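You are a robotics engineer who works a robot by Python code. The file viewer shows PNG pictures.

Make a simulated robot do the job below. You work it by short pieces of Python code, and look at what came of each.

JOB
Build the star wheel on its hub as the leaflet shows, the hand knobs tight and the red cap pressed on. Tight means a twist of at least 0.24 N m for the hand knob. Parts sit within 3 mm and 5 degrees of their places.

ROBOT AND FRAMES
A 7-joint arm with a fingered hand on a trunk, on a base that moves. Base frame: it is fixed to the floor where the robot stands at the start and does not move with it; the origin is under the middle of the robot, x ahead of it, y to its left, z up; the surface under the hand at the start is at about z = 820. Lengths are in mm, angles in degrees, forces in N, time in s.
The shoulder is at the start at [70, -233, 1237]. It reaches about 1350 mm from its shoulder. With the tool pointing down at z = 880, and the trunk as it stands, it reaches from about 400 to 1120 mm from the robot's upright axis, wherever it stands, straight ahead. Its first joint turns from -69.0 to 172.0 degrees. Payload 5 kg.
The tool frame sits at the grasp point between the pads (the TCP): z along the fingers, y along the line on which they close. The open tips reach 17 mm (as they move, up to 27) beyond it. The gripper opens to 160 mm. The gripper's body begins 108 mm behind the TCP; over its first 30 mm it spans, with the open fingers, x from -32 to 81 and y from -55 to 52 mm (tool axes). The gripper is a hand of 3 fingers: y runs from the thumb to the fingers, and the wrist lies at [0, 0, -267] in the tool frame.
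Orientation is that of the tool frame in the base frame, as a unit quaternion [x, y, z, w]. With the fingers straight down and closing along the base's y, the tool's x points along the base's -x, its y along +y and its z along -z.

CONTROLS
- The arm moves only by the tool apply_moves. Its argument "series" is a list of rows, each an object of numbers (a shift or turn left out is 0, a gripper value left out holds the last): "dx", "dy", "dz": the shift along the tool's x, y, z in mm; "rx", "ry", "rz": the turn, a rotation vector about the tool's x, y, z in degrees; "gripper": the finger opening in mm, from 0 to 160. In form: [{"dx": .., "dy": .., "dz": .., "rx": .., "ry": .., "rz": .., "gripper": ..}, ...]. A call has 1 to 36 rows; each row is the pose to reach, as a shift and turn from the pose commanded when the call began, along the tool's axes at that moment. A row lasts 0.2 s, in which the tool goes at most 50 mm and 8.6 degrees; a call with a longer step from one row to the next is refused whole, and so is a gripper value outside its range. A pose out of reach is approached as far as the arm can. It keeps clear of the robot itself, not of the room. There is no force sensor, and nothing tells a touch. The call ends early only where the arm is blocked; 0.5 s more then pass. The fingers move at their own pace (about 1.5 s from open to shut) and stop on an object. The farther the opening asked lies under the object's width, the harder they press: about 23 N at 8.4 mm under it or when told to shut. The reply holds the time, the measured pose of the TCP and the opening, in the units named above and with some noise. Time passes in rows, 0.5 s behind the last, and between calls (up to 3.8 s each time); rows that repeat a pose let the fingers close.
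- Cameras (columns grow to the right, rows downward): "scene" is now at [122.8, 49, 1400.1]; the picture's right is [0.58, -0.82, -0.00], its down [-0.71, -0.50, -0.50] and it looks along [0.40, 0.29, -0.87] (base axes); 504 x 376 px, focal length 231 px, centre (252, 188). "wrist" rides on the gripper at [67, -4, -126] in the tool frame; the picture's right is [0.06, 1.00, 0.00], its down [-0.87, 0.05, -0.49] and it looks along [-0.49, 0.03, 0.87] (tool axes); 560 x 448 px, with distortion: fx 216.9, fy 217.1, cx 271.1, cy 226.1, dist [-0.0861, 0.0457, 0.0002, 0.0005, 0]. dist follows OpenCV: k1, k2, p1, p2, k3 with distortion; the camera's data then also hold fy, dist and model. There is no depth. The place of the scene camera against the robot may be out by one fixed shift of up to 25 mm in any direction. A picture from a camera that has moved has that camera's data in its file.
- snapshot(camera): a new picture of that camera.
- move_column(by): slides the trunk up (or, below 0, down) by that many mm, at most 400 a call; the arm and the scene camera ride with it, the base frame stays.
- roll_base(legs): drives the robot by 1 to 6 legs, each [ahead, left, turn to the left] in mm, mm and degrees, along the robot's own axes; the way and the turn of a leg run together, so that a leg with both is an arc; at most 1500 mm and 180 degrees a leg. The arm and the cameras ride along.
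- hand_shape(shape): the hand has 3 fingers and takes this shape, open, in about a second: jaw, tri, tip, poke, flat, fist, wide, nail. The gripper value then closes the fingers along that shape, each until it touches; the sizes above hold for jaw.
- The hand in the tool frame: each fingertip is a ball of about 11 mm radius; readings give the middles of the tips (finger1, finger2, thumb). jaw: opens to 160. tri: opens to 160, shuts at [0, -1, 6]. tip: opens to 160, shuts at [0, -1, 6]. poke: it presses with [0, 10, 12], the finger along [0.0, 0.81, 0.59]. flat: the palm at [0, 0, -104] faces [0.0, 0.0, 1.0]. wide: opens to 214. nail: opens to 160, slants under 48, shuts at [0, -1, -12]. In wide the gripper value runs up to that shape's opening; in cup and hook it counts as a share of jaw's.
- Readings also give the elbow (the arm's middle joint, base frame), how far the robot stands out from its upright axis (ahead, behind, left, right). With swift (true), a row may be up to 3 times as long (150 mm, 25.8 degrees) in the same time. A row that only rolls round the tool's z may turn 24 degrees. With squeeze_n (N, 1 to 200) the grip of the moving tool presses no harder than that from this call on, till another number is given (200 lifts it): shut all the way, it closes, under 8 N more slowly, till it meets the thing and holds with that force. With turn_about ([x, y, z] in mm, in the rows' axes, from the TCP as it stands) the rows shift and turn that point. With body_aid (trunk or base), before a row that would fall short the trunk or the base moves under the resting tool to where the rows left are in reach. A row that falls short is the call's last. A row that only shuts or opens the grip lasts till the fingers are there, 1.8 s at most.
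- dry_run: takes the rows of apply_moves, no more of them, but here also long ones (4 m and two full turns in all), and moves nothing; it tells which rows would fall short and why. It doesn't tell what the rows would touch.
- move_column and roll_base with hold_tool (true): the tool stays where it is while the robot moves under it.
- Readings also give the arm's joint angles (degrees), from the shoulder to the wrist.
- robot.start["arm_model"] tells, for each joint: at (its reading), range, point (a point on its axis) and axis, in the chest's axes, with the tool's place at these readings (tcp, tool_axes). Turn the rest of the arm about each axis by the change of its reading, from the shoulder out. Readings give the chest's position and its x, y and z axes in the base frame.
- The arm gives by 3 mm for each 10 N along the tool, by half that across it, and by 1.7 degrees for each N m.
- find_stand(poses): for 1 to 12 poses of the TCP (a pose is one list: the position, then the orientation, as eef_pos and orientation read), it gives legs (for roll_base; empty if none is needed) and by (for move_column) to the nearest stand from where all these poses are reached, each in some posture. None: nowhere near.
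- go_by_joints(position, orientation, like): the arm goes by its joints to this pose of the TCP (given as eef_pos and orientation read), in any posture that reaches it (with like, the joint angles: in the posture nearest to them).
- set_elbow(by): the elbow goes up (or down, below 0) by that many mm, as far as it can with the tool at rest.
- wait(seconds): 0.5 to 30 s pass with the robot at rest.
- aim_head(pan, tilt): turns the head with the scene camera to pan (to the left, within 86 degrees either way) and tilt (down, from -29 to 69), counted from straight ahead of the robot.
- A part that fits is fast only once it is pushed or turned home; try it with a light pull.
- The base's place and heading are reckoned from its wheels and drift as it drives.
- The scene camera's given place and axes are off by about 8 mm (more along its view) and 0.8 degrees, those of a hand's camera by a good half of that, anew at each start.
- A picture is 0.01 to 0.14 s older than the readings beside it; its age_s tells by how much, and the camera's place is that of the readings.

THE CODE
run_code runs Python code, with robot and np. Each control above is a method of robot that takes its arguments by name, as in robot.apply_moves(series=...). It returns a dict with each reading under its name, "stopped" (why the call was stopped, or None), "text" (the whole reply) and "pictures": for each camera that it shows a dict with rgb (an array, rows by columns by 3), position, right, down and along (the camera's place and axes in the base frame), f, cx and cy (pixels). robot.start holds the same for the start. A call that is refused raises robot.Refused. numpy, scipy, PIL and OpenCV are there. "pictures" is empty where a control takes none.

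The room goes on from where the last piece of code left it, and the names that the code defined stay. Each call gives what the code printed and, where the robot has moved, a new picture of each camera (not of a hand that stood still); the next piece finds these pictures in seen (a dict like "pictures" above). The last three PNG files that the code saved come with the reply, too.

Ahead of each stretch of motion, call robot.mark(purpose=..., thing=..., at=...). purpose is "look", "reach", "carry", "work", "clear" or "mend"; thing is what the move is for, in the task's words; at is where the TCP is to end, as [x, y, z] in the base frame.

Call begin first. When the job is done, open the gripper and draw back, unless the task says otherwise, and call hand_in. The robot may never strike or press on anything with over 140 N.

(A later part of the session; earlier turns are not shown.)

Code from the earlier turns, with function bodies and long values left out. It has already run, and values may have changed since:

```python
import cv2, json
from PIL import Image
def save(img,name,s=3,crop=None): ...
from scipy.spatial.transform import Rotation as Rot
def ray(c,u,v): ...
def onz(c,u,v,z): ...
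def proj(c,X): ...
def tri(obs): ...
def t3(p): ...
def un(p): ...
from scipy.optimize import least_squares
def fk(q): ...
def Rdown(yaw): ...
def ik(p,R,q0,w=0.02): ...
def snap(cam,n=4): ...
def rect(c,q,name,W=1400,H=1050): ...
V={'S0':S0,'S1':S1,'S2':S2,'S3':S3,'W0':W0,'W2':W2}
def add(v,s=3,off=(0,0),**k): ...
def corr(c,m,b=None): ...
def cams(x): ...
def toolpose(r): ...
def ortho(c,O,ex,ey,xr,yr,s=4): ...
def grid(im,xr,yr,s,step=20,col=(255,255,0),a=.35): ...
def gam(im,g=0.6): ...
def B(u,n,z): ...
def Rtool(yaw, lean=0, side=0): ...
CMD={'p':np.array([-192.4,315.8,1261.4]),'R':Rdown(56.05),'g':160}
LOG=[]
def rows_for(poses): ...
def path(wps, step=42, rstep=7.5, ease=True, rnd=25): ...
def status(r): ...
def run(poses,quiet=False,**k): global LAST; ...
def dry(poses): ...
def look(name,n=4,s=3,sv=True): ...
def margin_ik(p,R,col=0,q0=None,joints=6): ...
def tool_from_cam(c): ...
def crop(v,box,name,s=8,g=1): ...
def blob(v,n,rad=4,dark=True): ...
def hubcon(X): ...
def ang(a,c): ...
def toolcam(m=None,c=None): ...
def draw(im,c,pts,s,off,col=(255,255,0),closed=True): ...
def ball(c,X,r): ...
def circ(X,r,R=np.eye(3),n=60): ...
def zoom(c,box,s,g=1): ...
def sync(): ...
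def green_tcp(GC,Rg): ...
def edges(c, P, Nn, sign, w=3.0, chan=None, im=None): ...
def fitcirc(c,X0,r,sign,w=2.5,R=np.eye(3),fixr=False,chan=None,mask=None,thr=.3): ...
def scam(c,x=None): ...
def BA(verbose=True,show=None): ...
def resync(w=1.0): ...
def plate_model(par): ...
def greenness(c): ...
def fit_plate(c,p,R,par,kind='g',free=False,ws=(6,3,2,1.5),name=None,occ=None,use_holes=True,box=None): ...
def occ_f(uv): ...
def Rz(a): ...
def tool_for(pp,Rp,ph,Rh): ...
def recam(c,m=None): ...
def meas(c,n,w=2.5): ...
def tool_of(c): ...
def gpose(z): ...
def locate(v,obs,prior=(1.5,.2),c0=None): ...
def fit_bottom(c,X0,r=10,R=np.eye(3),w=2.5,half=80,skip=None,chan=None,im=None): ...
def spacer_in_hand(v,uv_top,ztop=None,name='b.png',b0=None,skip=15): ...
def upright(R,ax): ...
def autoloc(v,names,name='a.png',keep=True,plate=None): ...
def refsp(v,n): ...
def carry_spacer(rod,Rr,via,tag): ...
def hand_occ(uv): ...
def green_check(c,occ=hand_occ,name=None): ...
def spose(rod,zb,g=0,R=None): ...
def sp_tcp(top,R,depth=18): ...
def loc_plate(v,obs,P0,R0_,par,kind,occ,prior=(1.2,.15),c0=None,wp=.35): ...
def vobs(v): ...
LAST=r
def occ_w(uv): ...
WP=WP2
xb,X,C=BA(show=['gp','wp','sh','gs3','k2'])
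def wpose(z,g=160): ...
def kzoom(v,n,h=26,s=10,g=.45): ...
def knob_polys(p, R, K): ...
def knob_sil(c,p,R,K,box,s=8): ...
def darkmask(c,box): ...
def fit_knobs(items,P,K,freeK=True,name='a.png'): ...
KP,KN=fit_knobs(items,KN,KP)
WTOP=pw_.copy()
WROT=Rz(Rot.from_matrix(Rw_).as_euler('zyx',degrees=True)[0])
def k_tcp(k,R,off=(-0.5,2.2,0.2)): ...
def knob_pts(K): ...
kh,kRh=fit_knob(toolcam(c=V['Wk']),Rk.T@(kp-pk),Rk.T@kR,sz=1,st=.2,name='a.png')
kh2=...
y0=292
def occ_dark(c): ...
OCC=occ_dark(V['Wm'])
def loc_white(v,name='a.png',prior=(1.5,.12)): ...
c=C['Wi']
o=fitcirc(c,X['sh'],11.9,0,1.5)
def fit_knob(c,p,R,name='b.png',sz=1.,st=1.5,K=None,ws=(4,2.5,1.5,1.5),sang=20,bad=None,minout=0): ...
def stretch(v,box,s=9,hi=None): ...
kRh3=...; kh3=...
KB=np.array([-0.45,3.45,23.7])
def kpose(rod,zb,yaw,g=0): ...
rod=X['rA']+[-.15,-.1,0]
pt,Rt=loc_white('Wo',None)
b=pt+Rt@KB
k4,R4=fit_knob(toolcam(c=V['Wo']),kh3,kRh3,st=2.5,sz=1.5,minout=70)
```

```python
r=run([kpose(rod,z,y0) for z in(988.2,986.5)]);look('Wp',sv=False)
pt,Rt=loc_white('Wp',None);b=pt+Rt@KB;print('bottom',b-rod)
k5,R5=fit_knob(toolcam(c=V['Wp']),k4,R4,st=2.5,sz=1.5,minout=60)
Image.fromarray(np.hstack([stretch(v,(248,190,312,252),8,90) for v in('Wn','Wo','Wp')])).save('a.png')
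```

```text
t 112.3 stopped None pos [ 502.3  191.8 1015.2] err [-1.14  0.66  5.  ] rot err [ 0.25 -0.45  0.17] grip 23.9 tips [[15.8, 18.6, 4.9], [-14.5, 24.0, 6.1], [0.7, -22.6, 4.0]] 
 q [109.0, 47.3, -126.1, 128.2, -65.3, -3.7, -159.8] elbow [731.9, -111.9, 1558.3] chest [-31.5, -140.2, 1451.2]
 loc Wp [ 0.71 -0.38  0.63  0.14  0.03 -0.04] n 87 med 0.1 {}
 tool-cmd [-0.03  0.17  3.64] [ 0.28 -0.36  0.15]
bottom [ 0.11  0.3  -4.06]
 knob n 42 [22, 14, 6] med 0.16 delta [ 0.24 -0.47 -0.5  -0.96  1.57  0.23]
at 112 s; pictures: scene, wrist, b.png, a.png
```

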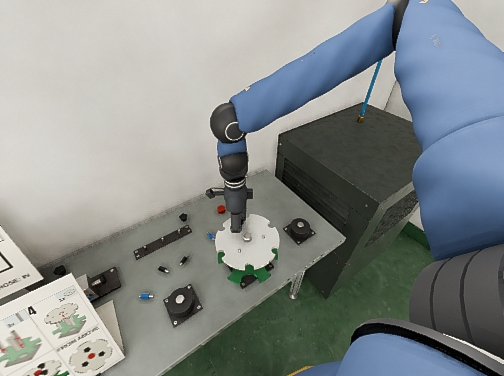

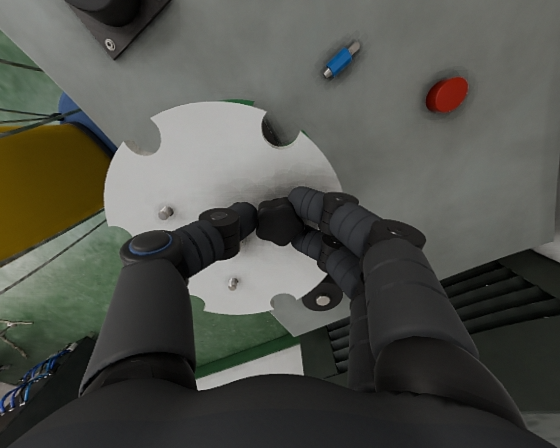

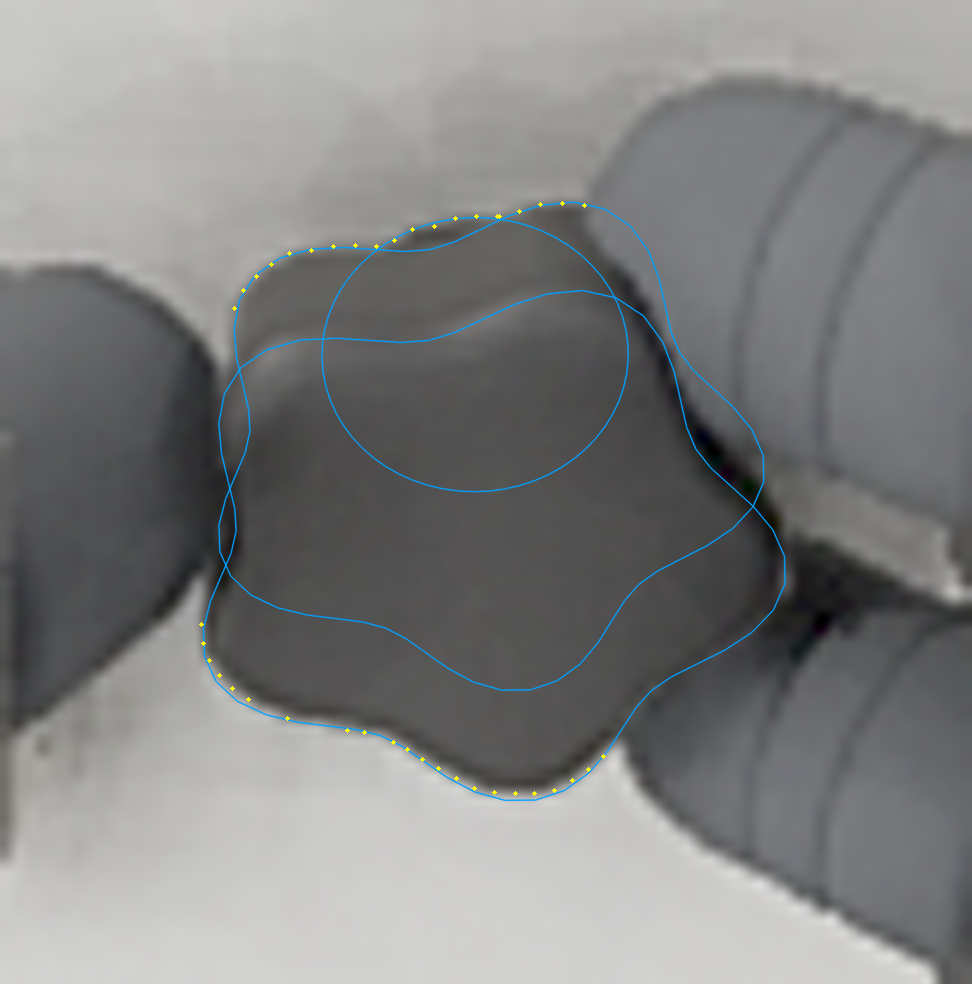

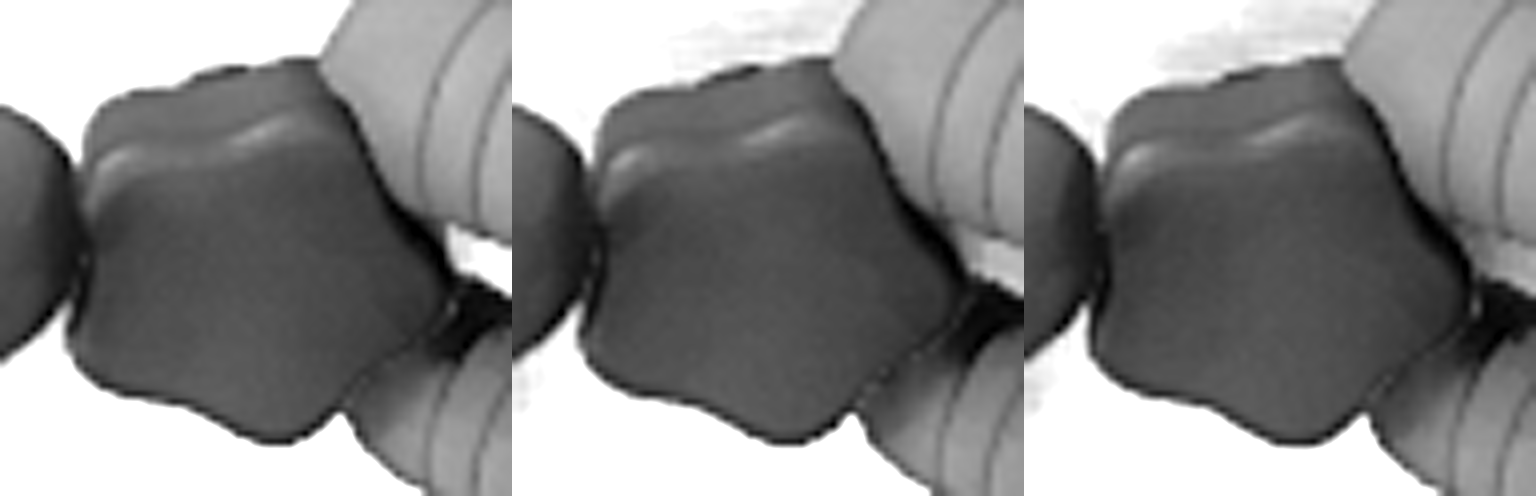

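```python
import inspect
c=look('T0');pt,Rt=loc_white('T0');print(pt,pt+Rt@KB)
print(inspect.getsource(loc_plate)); print(KP); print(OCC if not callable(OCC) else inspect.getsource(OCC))
```

```text
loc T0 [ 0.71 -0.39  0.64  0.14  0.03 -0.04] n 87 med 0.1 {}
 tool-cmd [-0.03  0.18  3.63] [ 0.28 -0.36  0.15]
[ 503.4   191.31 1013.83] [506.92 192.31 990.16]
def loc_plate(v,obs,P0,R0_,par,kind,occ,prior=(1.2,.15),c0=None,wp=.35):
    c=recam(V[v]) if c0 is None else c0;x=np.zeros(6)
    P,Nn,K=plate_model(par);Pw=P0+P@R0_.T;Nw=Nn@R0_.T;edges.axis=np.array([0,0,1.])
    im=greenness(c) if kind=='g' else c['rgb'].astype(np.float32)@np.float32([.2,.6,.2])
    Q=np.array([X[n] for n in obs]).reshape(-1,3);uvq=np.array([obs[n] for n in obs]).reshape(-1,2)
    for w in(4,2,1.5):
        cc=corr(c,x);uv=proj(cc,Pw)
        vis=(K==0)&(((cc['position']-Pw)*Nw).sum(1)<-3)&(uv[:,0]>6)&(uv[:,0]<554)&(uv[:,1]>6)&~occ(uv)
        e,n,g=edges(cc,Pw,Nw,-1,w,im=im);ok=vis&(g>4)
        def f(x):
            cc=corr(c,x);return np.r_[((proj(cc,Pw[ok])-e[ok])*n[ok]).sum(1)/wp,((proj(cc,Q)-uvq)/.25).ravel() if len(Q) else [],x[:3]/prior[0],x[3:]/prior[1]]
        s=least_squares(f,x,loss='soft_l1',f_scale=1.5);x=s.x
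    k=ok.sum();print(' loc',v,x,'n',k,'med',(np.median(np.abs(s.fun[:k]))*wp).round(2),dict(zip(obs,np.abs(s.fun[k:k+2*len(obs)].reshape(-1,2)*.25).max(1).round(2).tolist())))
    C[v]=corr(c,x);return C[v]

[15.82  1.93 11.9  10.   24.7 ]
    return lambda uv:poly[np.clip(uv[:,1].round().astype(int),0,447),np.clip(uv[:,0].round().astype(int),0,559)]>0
at 112 s; pictures: T0.png, a.png
```

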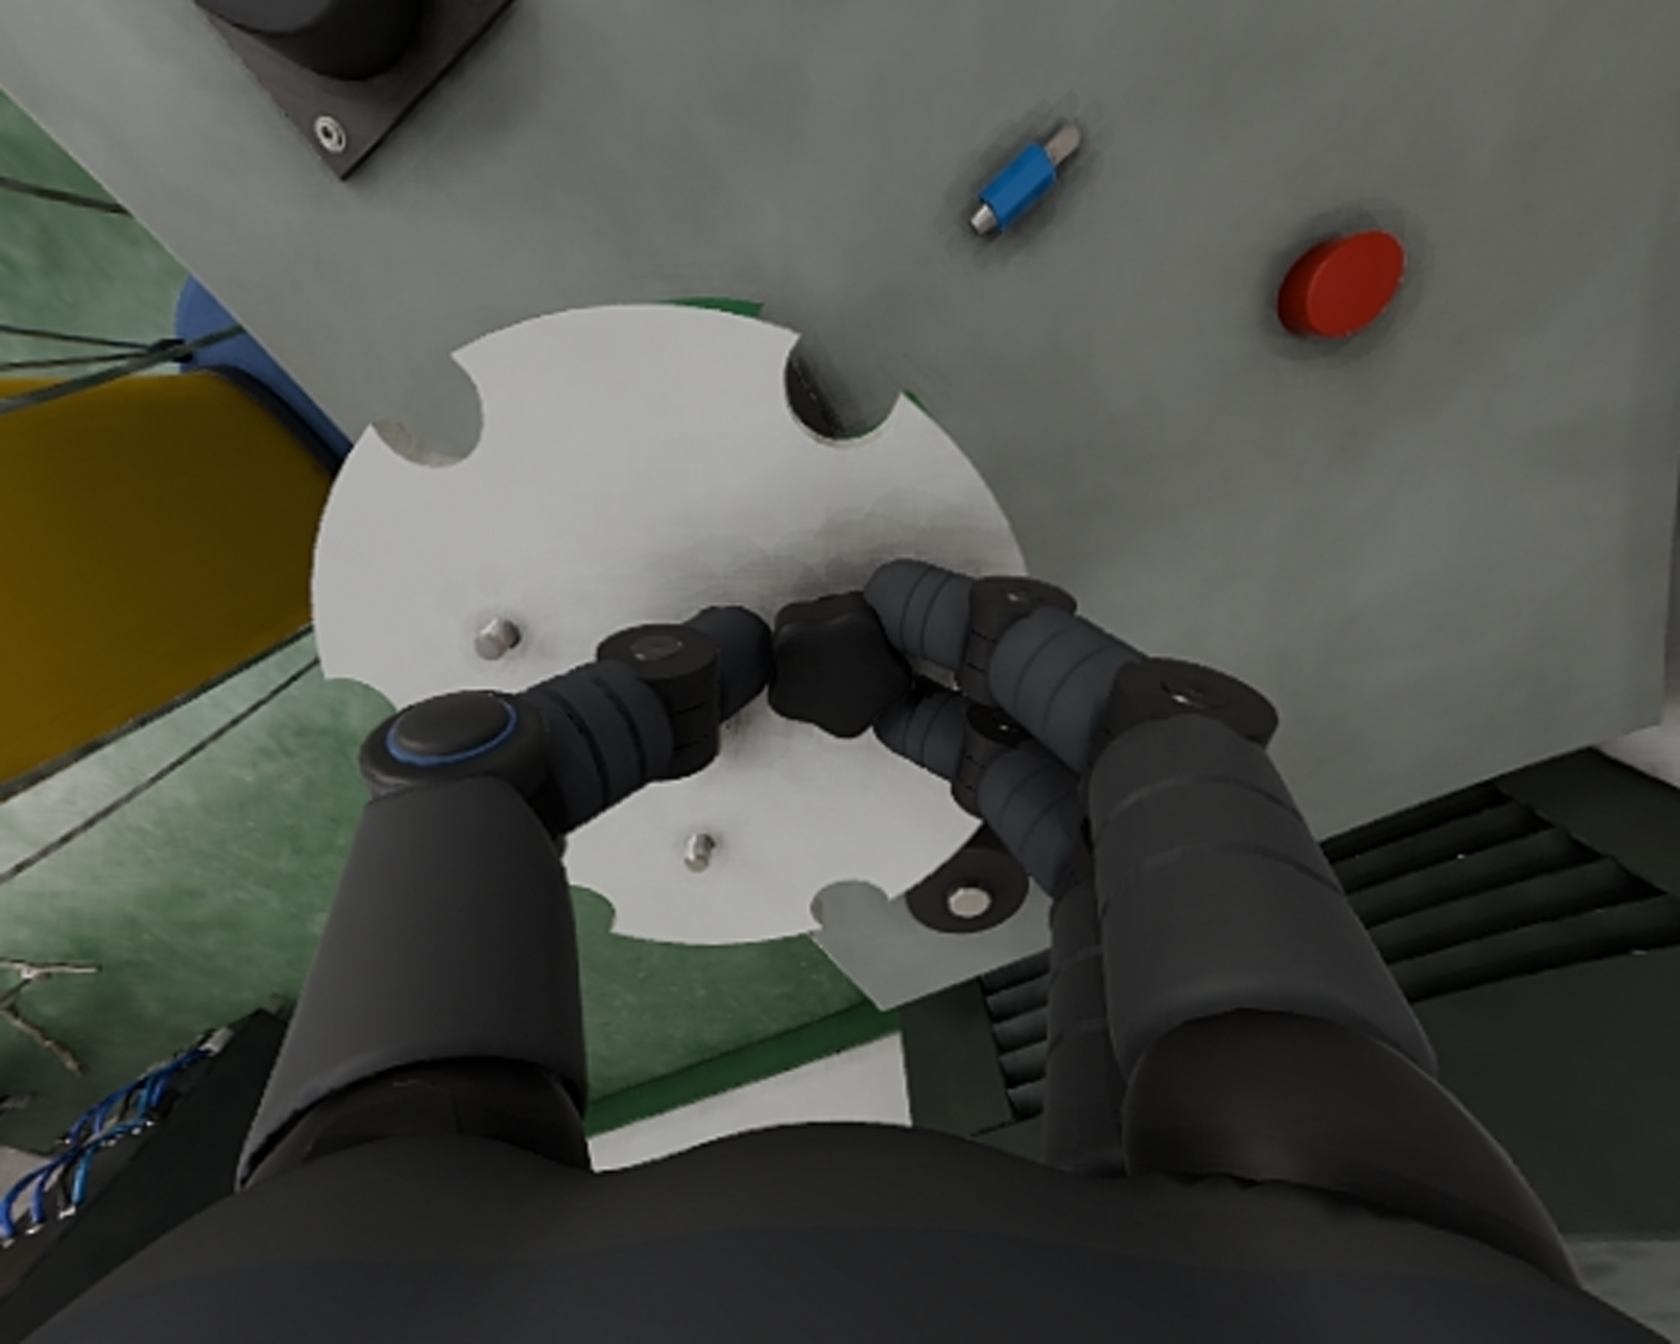

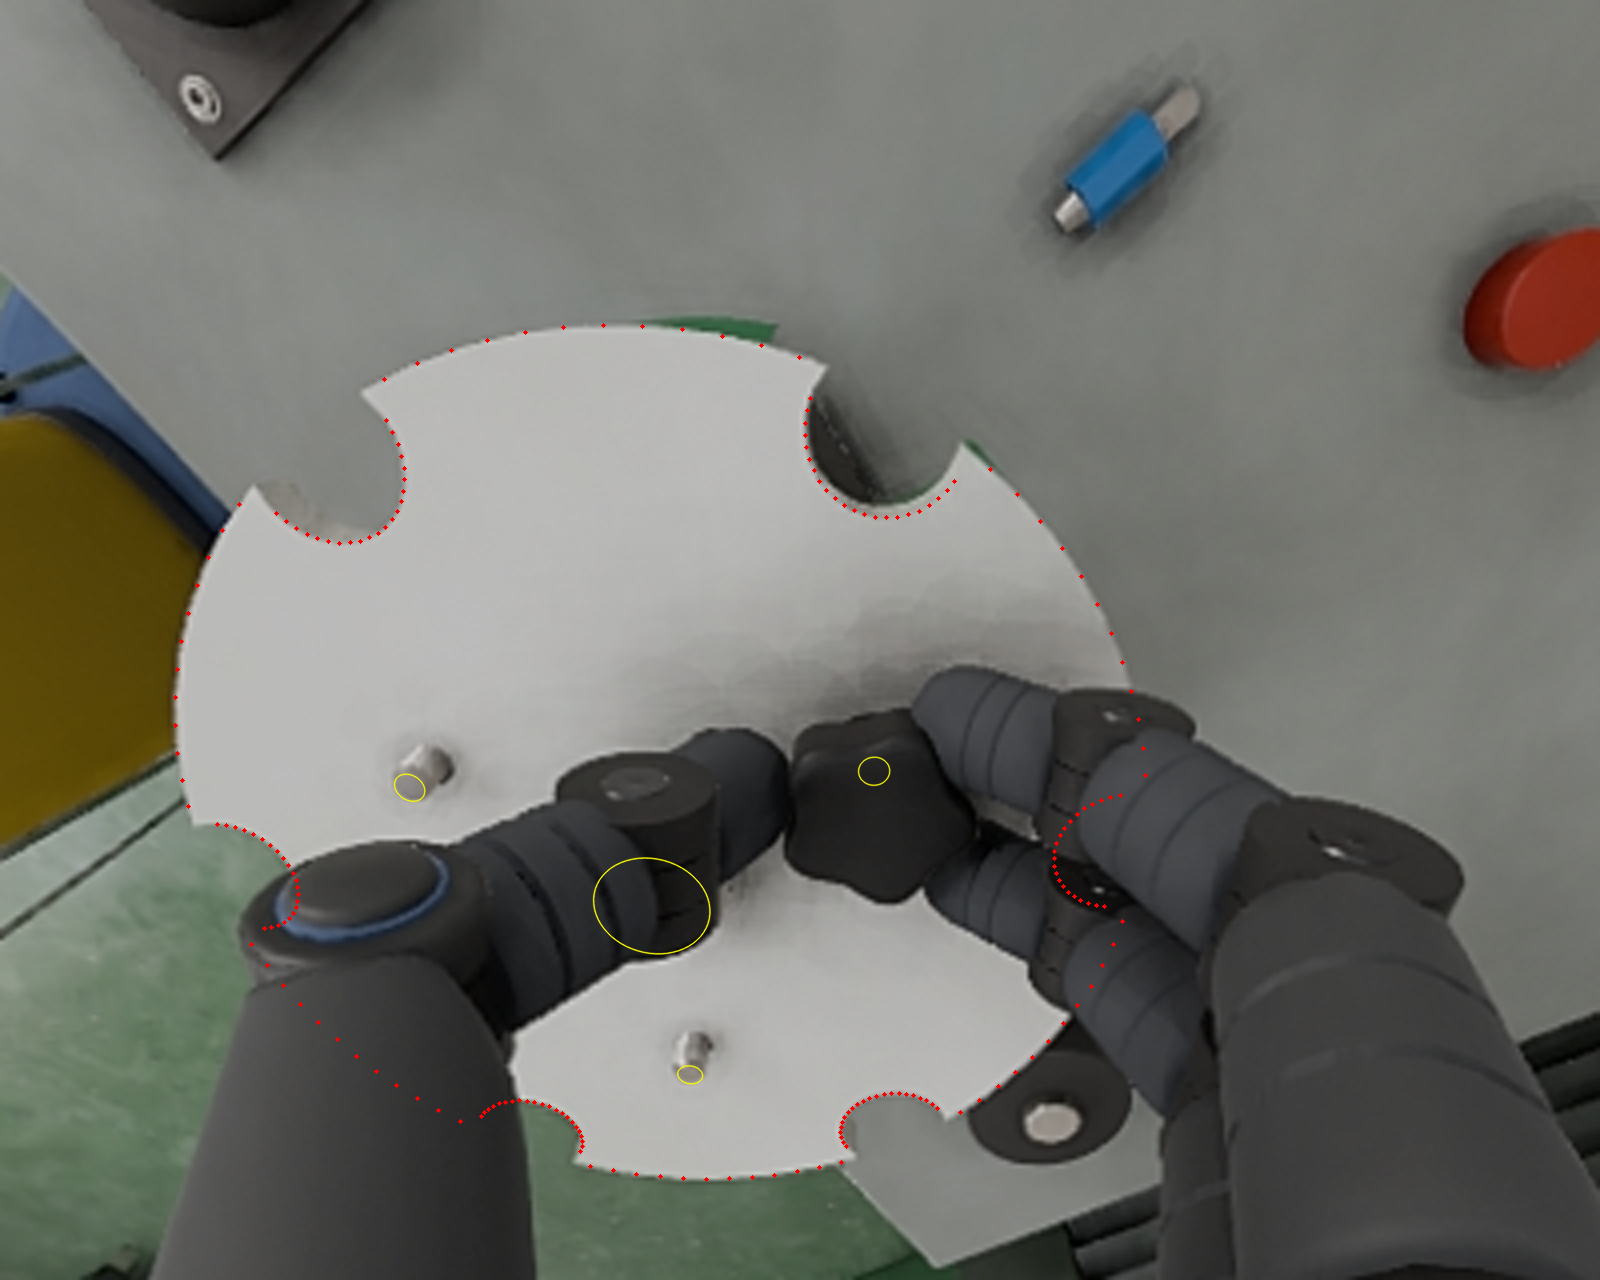

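```python
def screw(ang,dz,step=20,g=None,kb=None,quiet=False,**k):
    global LAST
    kb=KB if kb is None else kb
    n=int(np.ceil(abs(ang)/step+1));w=np.ones(n);w[0]=w[-1]=.5;f=np.cumsum(w)/w.sum()
    rows=[dict(rz=round(float(ang*x),3),dz=round(float(dz*x),3)) for x in f]
    if g is not None:
        for r in rows: r['gripper']=g
    a=np.array([kb[0],kb[1],0.])
    r=robot.apply_moves(series=rows,turn_about=a.tolist(),**k);LAST=r
    R0=CMD['R'];R1=R0@Rz(ang);CMD['p']=CMD['p']+R0@(a+[0,0,dz])-R1@a;CMD['R']=R1
    LOG.append((dict(CMD),{a:b for a,b in r.items() if a!='pictures'}))
    if not quiet: status(r)
    if r['stopped'] or 'short' in r['text']: print('!!!',r['text'])
    return r
print(Rz(90))
pe=kpose(rod,985,142)[0]
robot.mark(purpose='work',thing='first hand knob',at=pe.round(1).tolist())
try:
    r=screw(150,1.5,18)
except robot.Refused as e:
    print('refused',e)
print(CMD['p'],pe)
c=look('T1');pt,Rt=loc_white('T1');print(pt,pt+Rt@KB)
```

```text
[[ 0. -1.  0.]
 [ 1.  0.  0.]
 [ 0.  0.  1.]]
t 114.7 stopped None pos [ 507.5  194.6 1014.1] err [-1.78  0.14  5.4 ] rot err [ 0.33 -0.11  0.19] grip 24.6 tips [[15.5, 18.2, 5.1], [-15.3, 22.8, 6.2], [-0.2, -22.5, 3.7]] 
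 q [104.4, 49.6, -119.7, 127.2, -69.6, -4.2, -11.6] elbow [743.8, -123.9, 1528.9] chest [-32.2, -140.1, 1449.1]
[ 509.28  194.46 1008.7 ] [ 509.28  194.46 1008.7 ]
 loc T1 [ 0.56  0.04  0.45  0.13  0.04 -0.11] n 102 med 0.09 {}
 tool-cmd [-0.47 -0.23  4.09] [ 0.24 -0.29  0.38]
[ 508.81  194.23 1012.79] [506.47 191.87 989.07]
at 115 s; pictures: scene, wrist, T1.png, a.png
```

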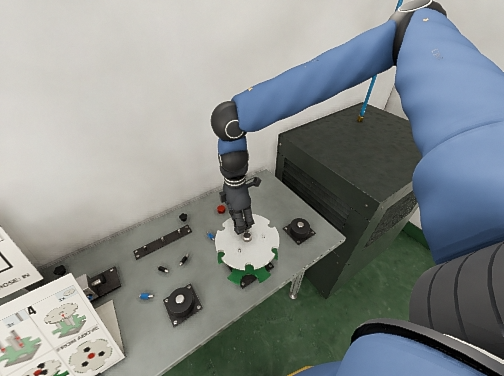

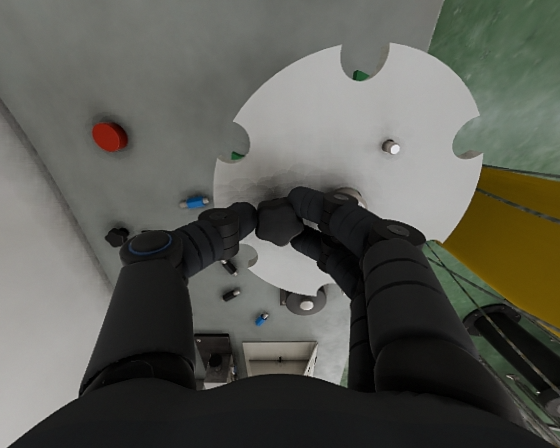

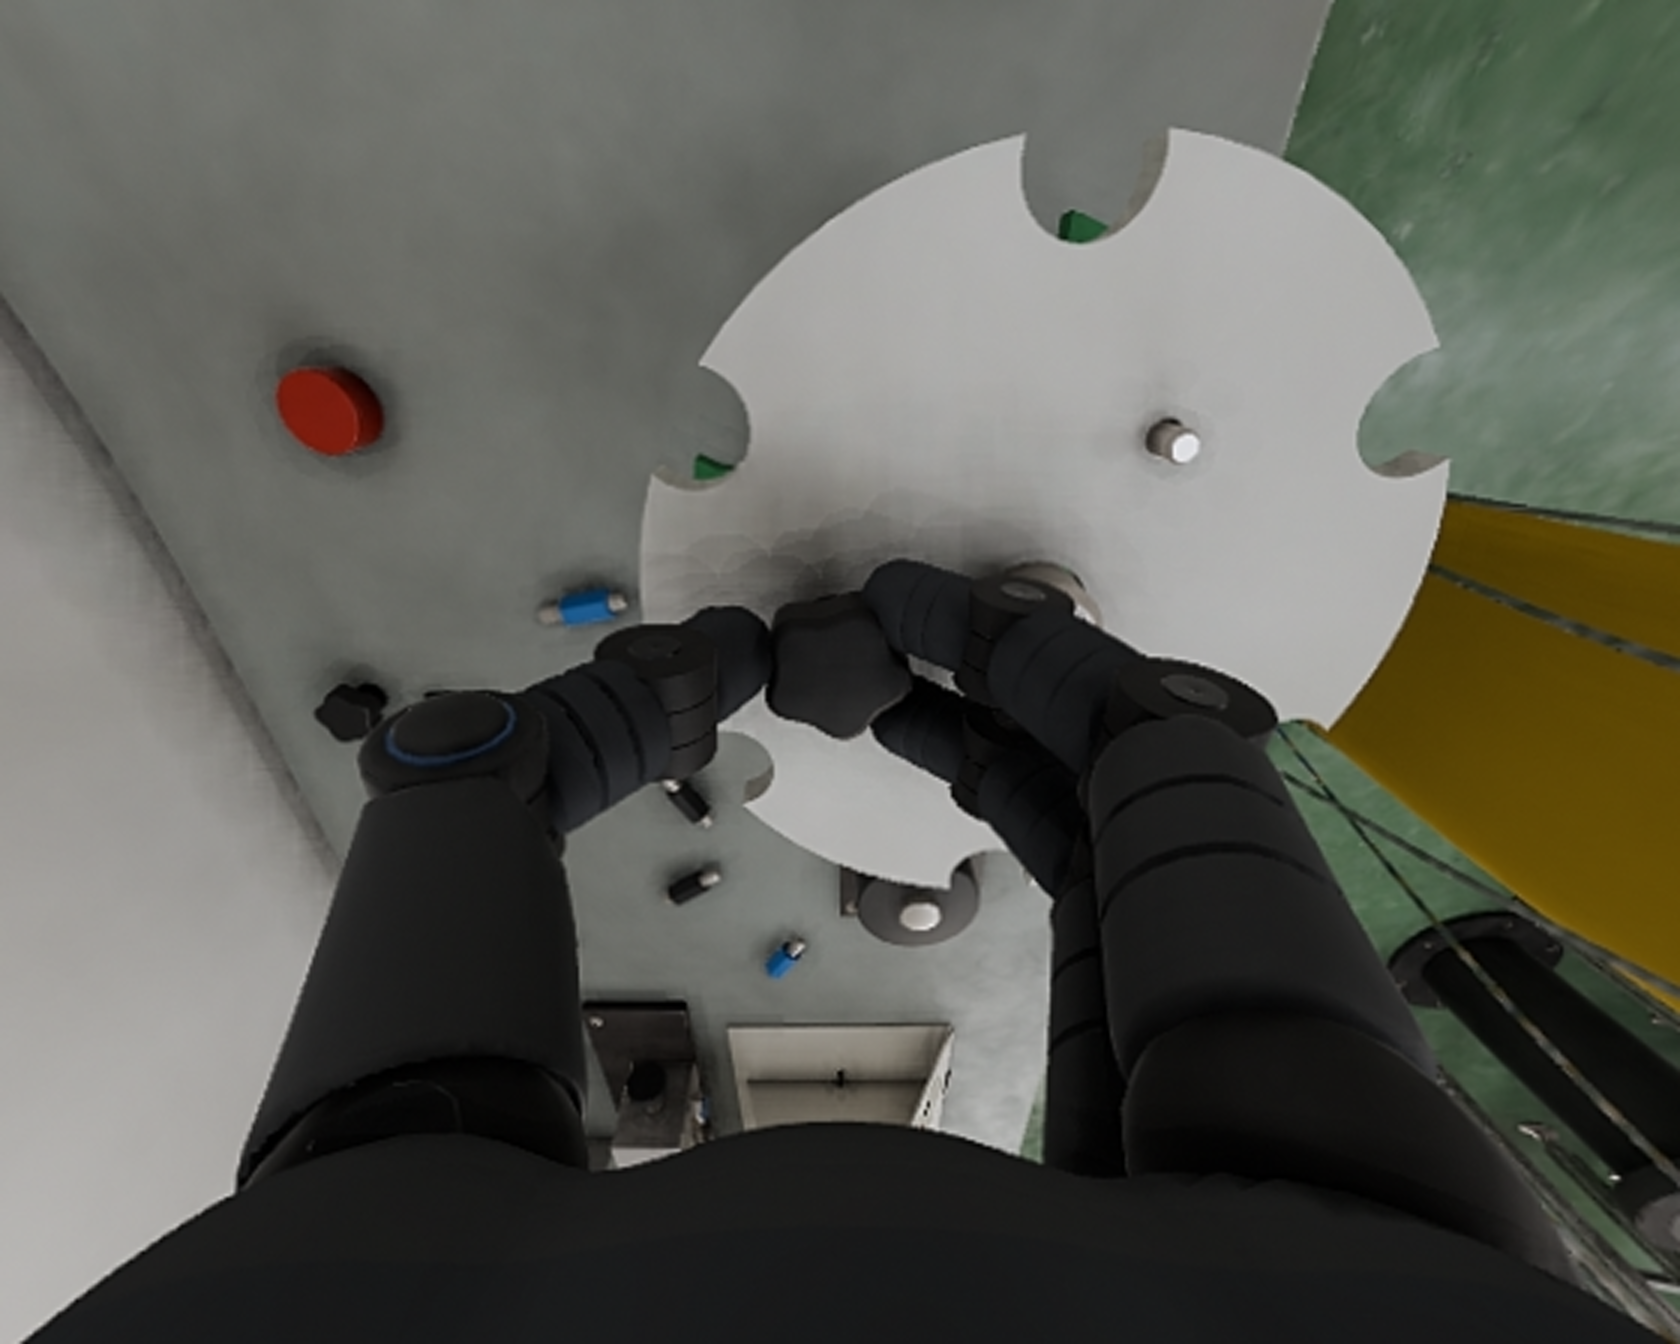

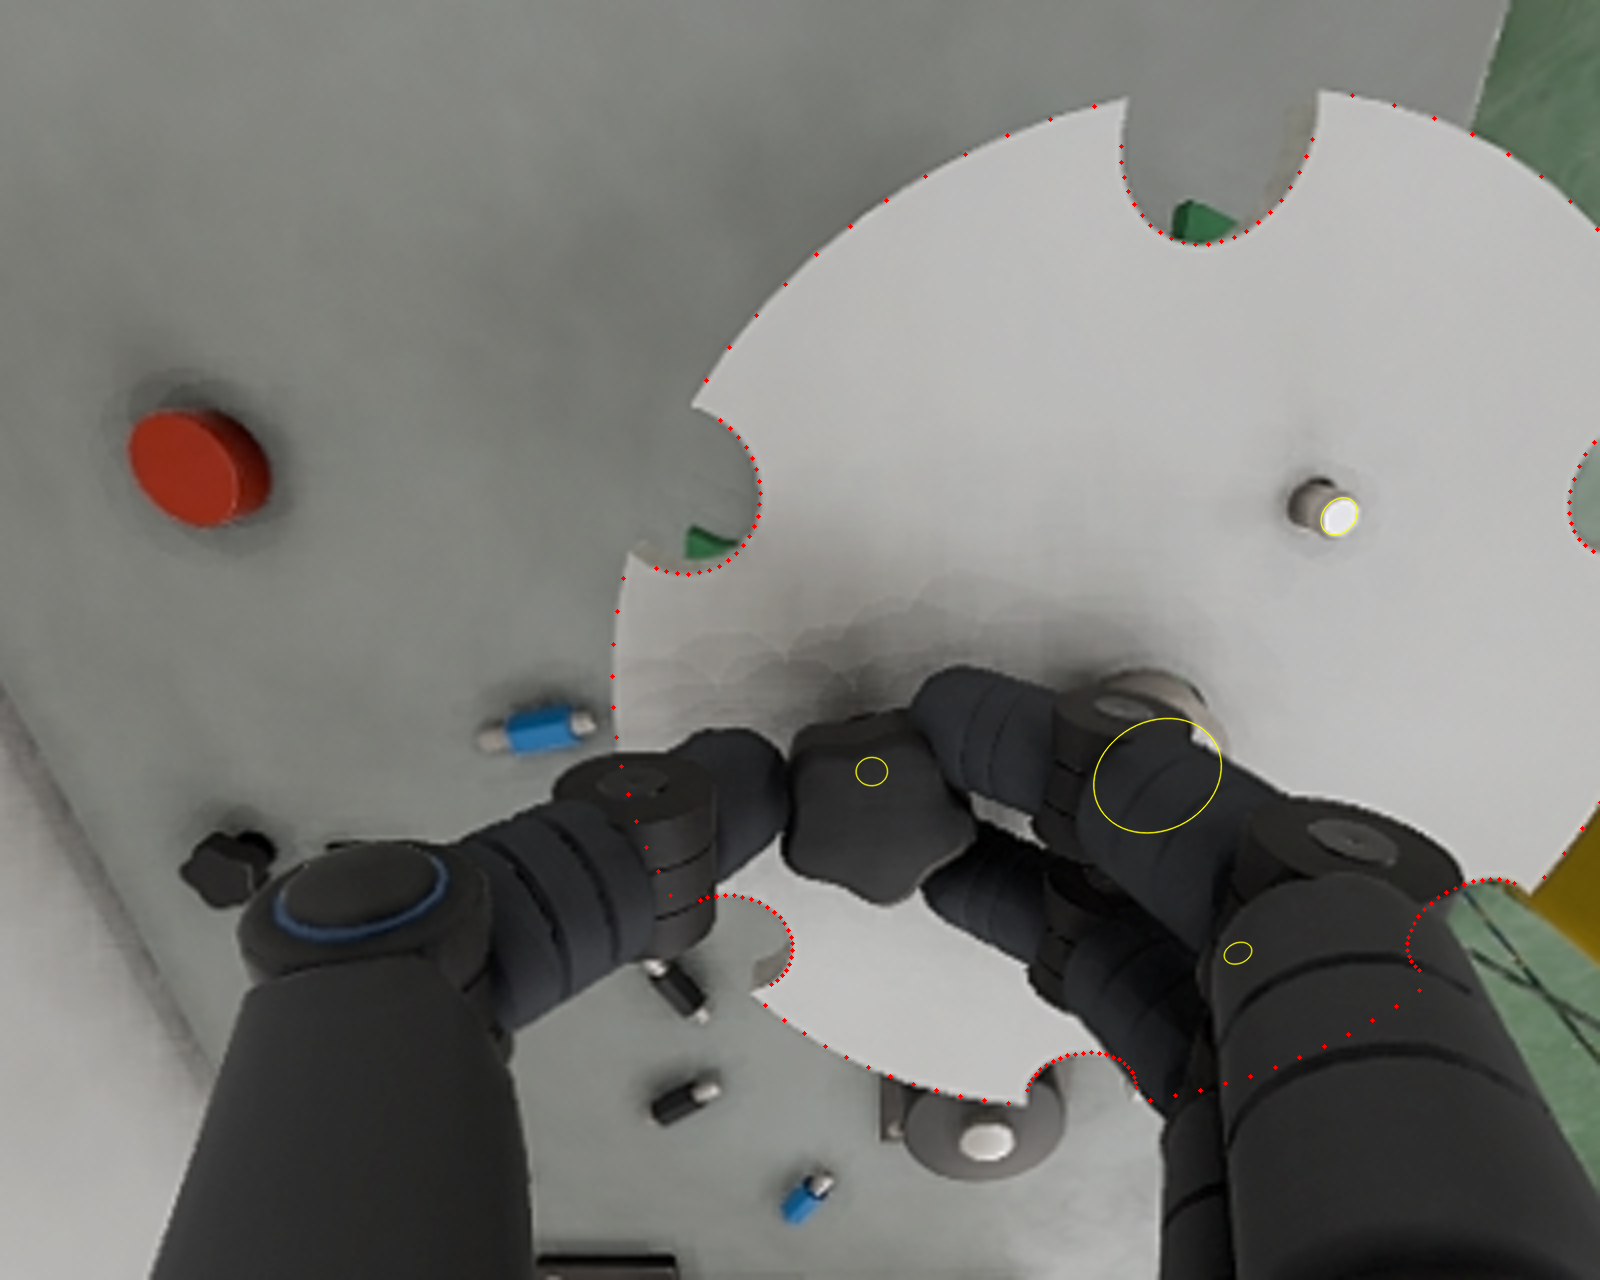

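```python
r=screw(174,1.1,20)
c=look('T2');pt,Rt=loc_white('T2',None);print(pt,pt+Rt@KB)
tc=toolcam(c=V['T2'])
```

```text
t 117.1 stopped None pos [ 505.1  189.5 1013.3] err [0.5  0.17 5.7 ] rot err [ 0.3  -0.2  -0.05] grip 24.6 tips [[14.9, 19.1, 5.0], [-14.6, 24.3, 6.3], [-0.6, -22.1, 3.8]] 
 q [100.1, 51.2, -113.4, 128.1, -74.0, -5.0, 163.0] elbow [746.3, -132.8, 1500.2] chest [-31.5, -140.8, 1444.9]
 loc T2 [-0.16  1.18  0.62  0.18  0.18 -0.53] n 122 med 0.09 {}
 tool-cmd [0.15 0.04 4.76] [0.4  0.05 0.59]
[ 504.75  189.37 1012.36] [506.91 192.25 988.67]
at 117 s; pictures: scene, wrist, T2.png
```

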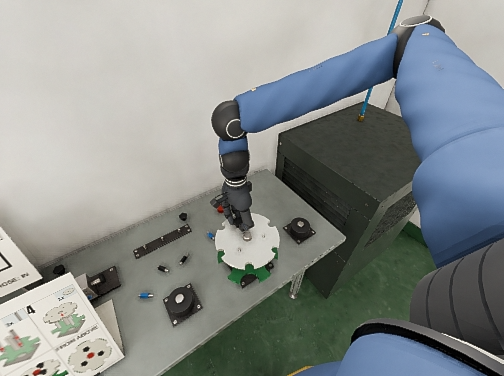

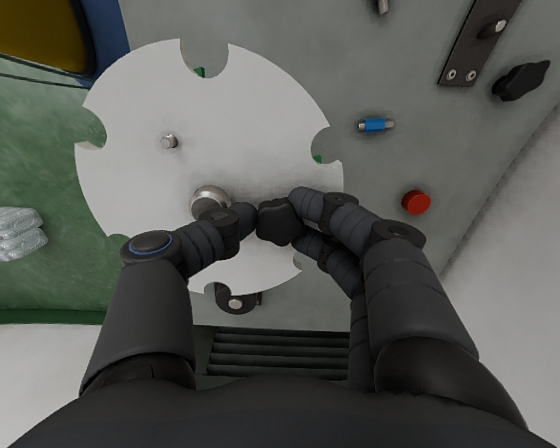

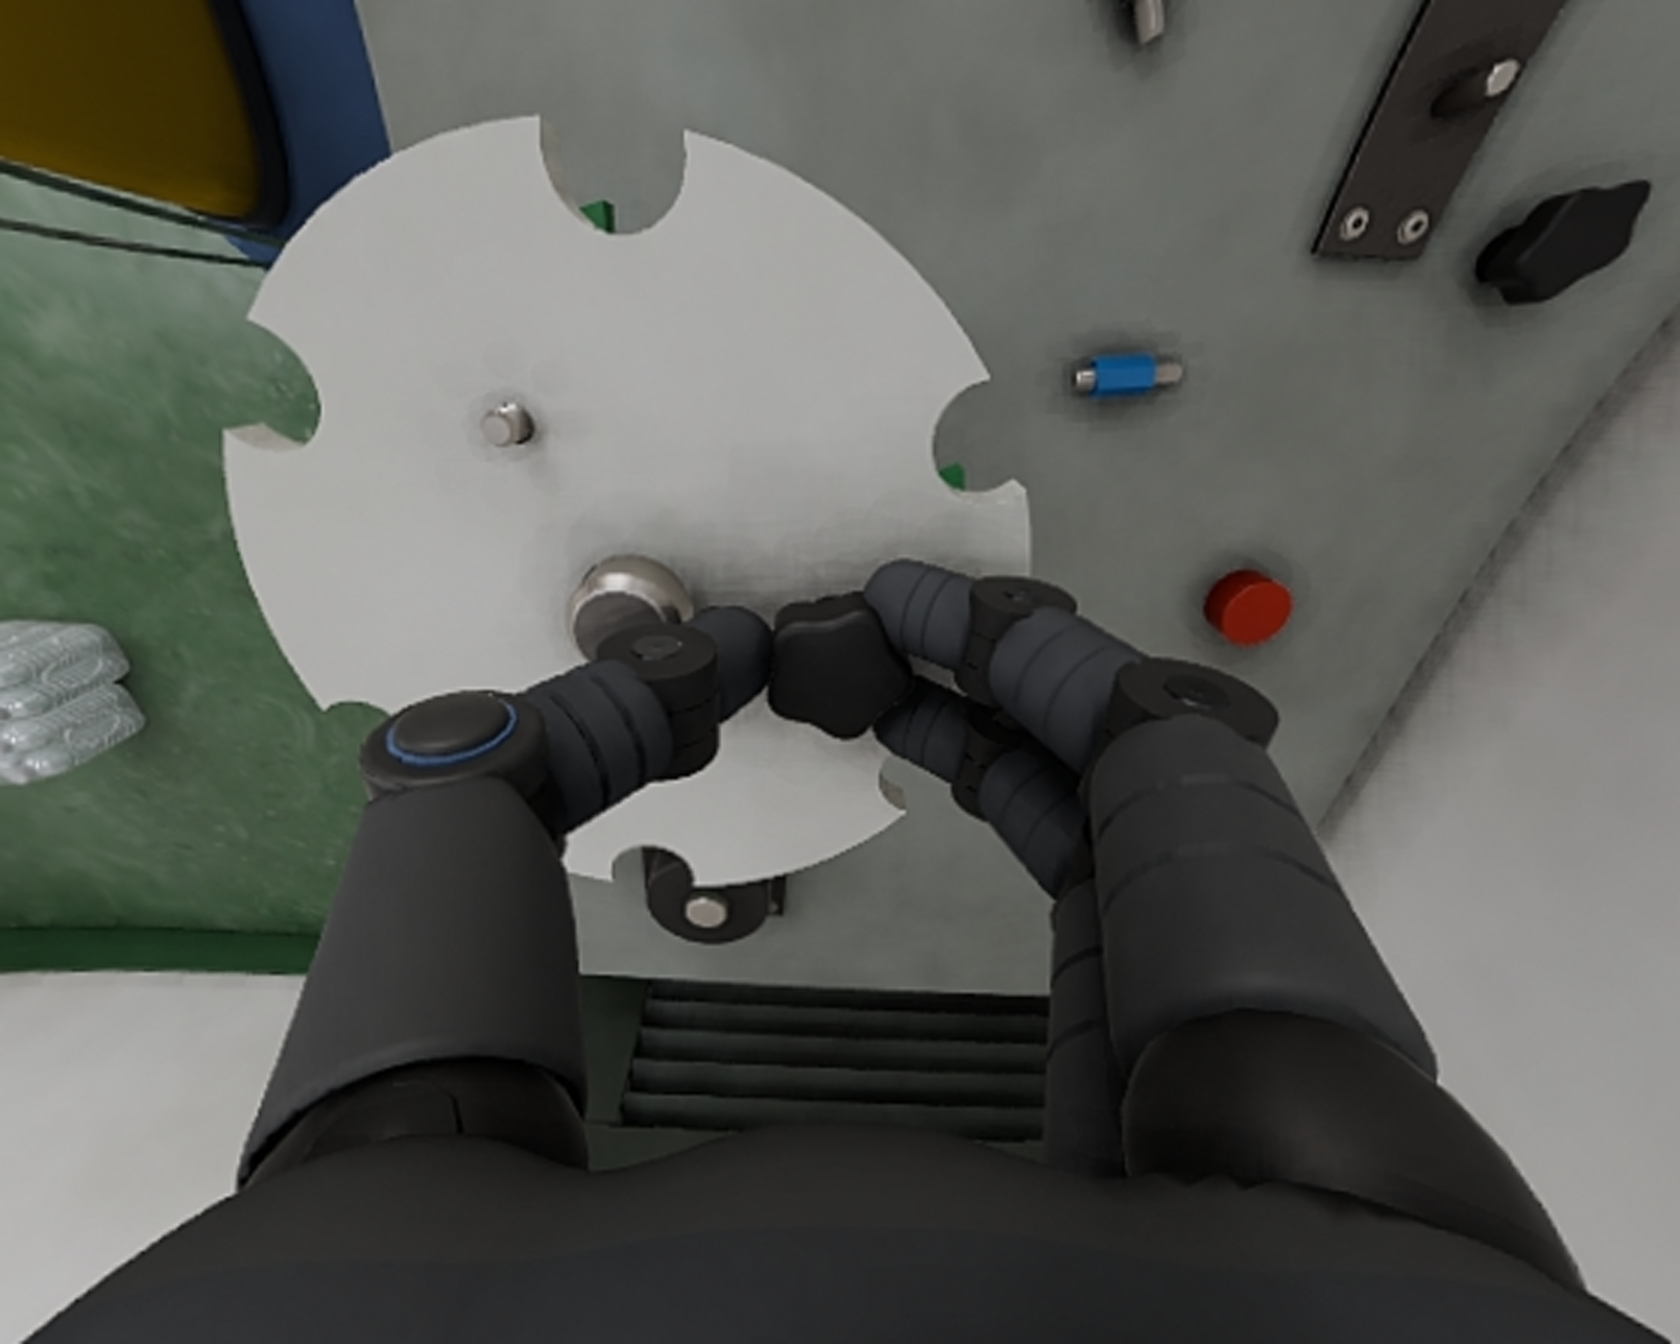

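```python
for v,yaw in (('T0',292),('T1',142),('T2',-32)):
    c=C[v];pt,Rt=tool_of(c)
    p,R=fit_knob(c,np.r_[rod[:2],pt[2]+.5],Rz(yaw+90),name='b_%s.png'%v,sz=3,st=.05,minout=40)
    d=(p-c['position']);d/=np.linalg.norm(d)
    # slide along the view ray until the axis is nearest the rod
    s=-((p[:2]-rod[:2])@d[:2])/(d[:2]@d[:2]);print(v,p,p+s*d,np.degrees(np.arctan2(R[1,0],R[0,0]))-yaw-90, Rt.T@(p+s*d-pt))
```

```text
 knob n 47 [22, 19, 6] med 0.21 delta [-0.22 -0.25 -0.02  0.    0.   -1.77]
T0 [ 506.59  191.76 1014.31] [ 506.54  191.86 1014.5 ] -361.76690785038795 [-0.68  3.11 -0.65]
 knob n 38 [23, 13, 2] med 0.19 delta [ 0.2   0.17  1.23  0.    0.   -2.47]
T1 [ 507.    192.18 1014.52] [ 506.93  192.22 1014.38] -362.4705184730982 [-0.26  2.73 -1.6 ]
 knob n 44 [22, 17, 5] med 0.12 delta [-0.01 -0.19  0.82  0.    0.   -2.21]
T2 [ 506.8   191.82 1013.68] [ 506.73  191.85 1013.8 ] -2.2064074877521165 [-0.39  3.16 -1.43]
at 117 s; pictures: b_T0.png, b_T1.png, b_T2.png
```

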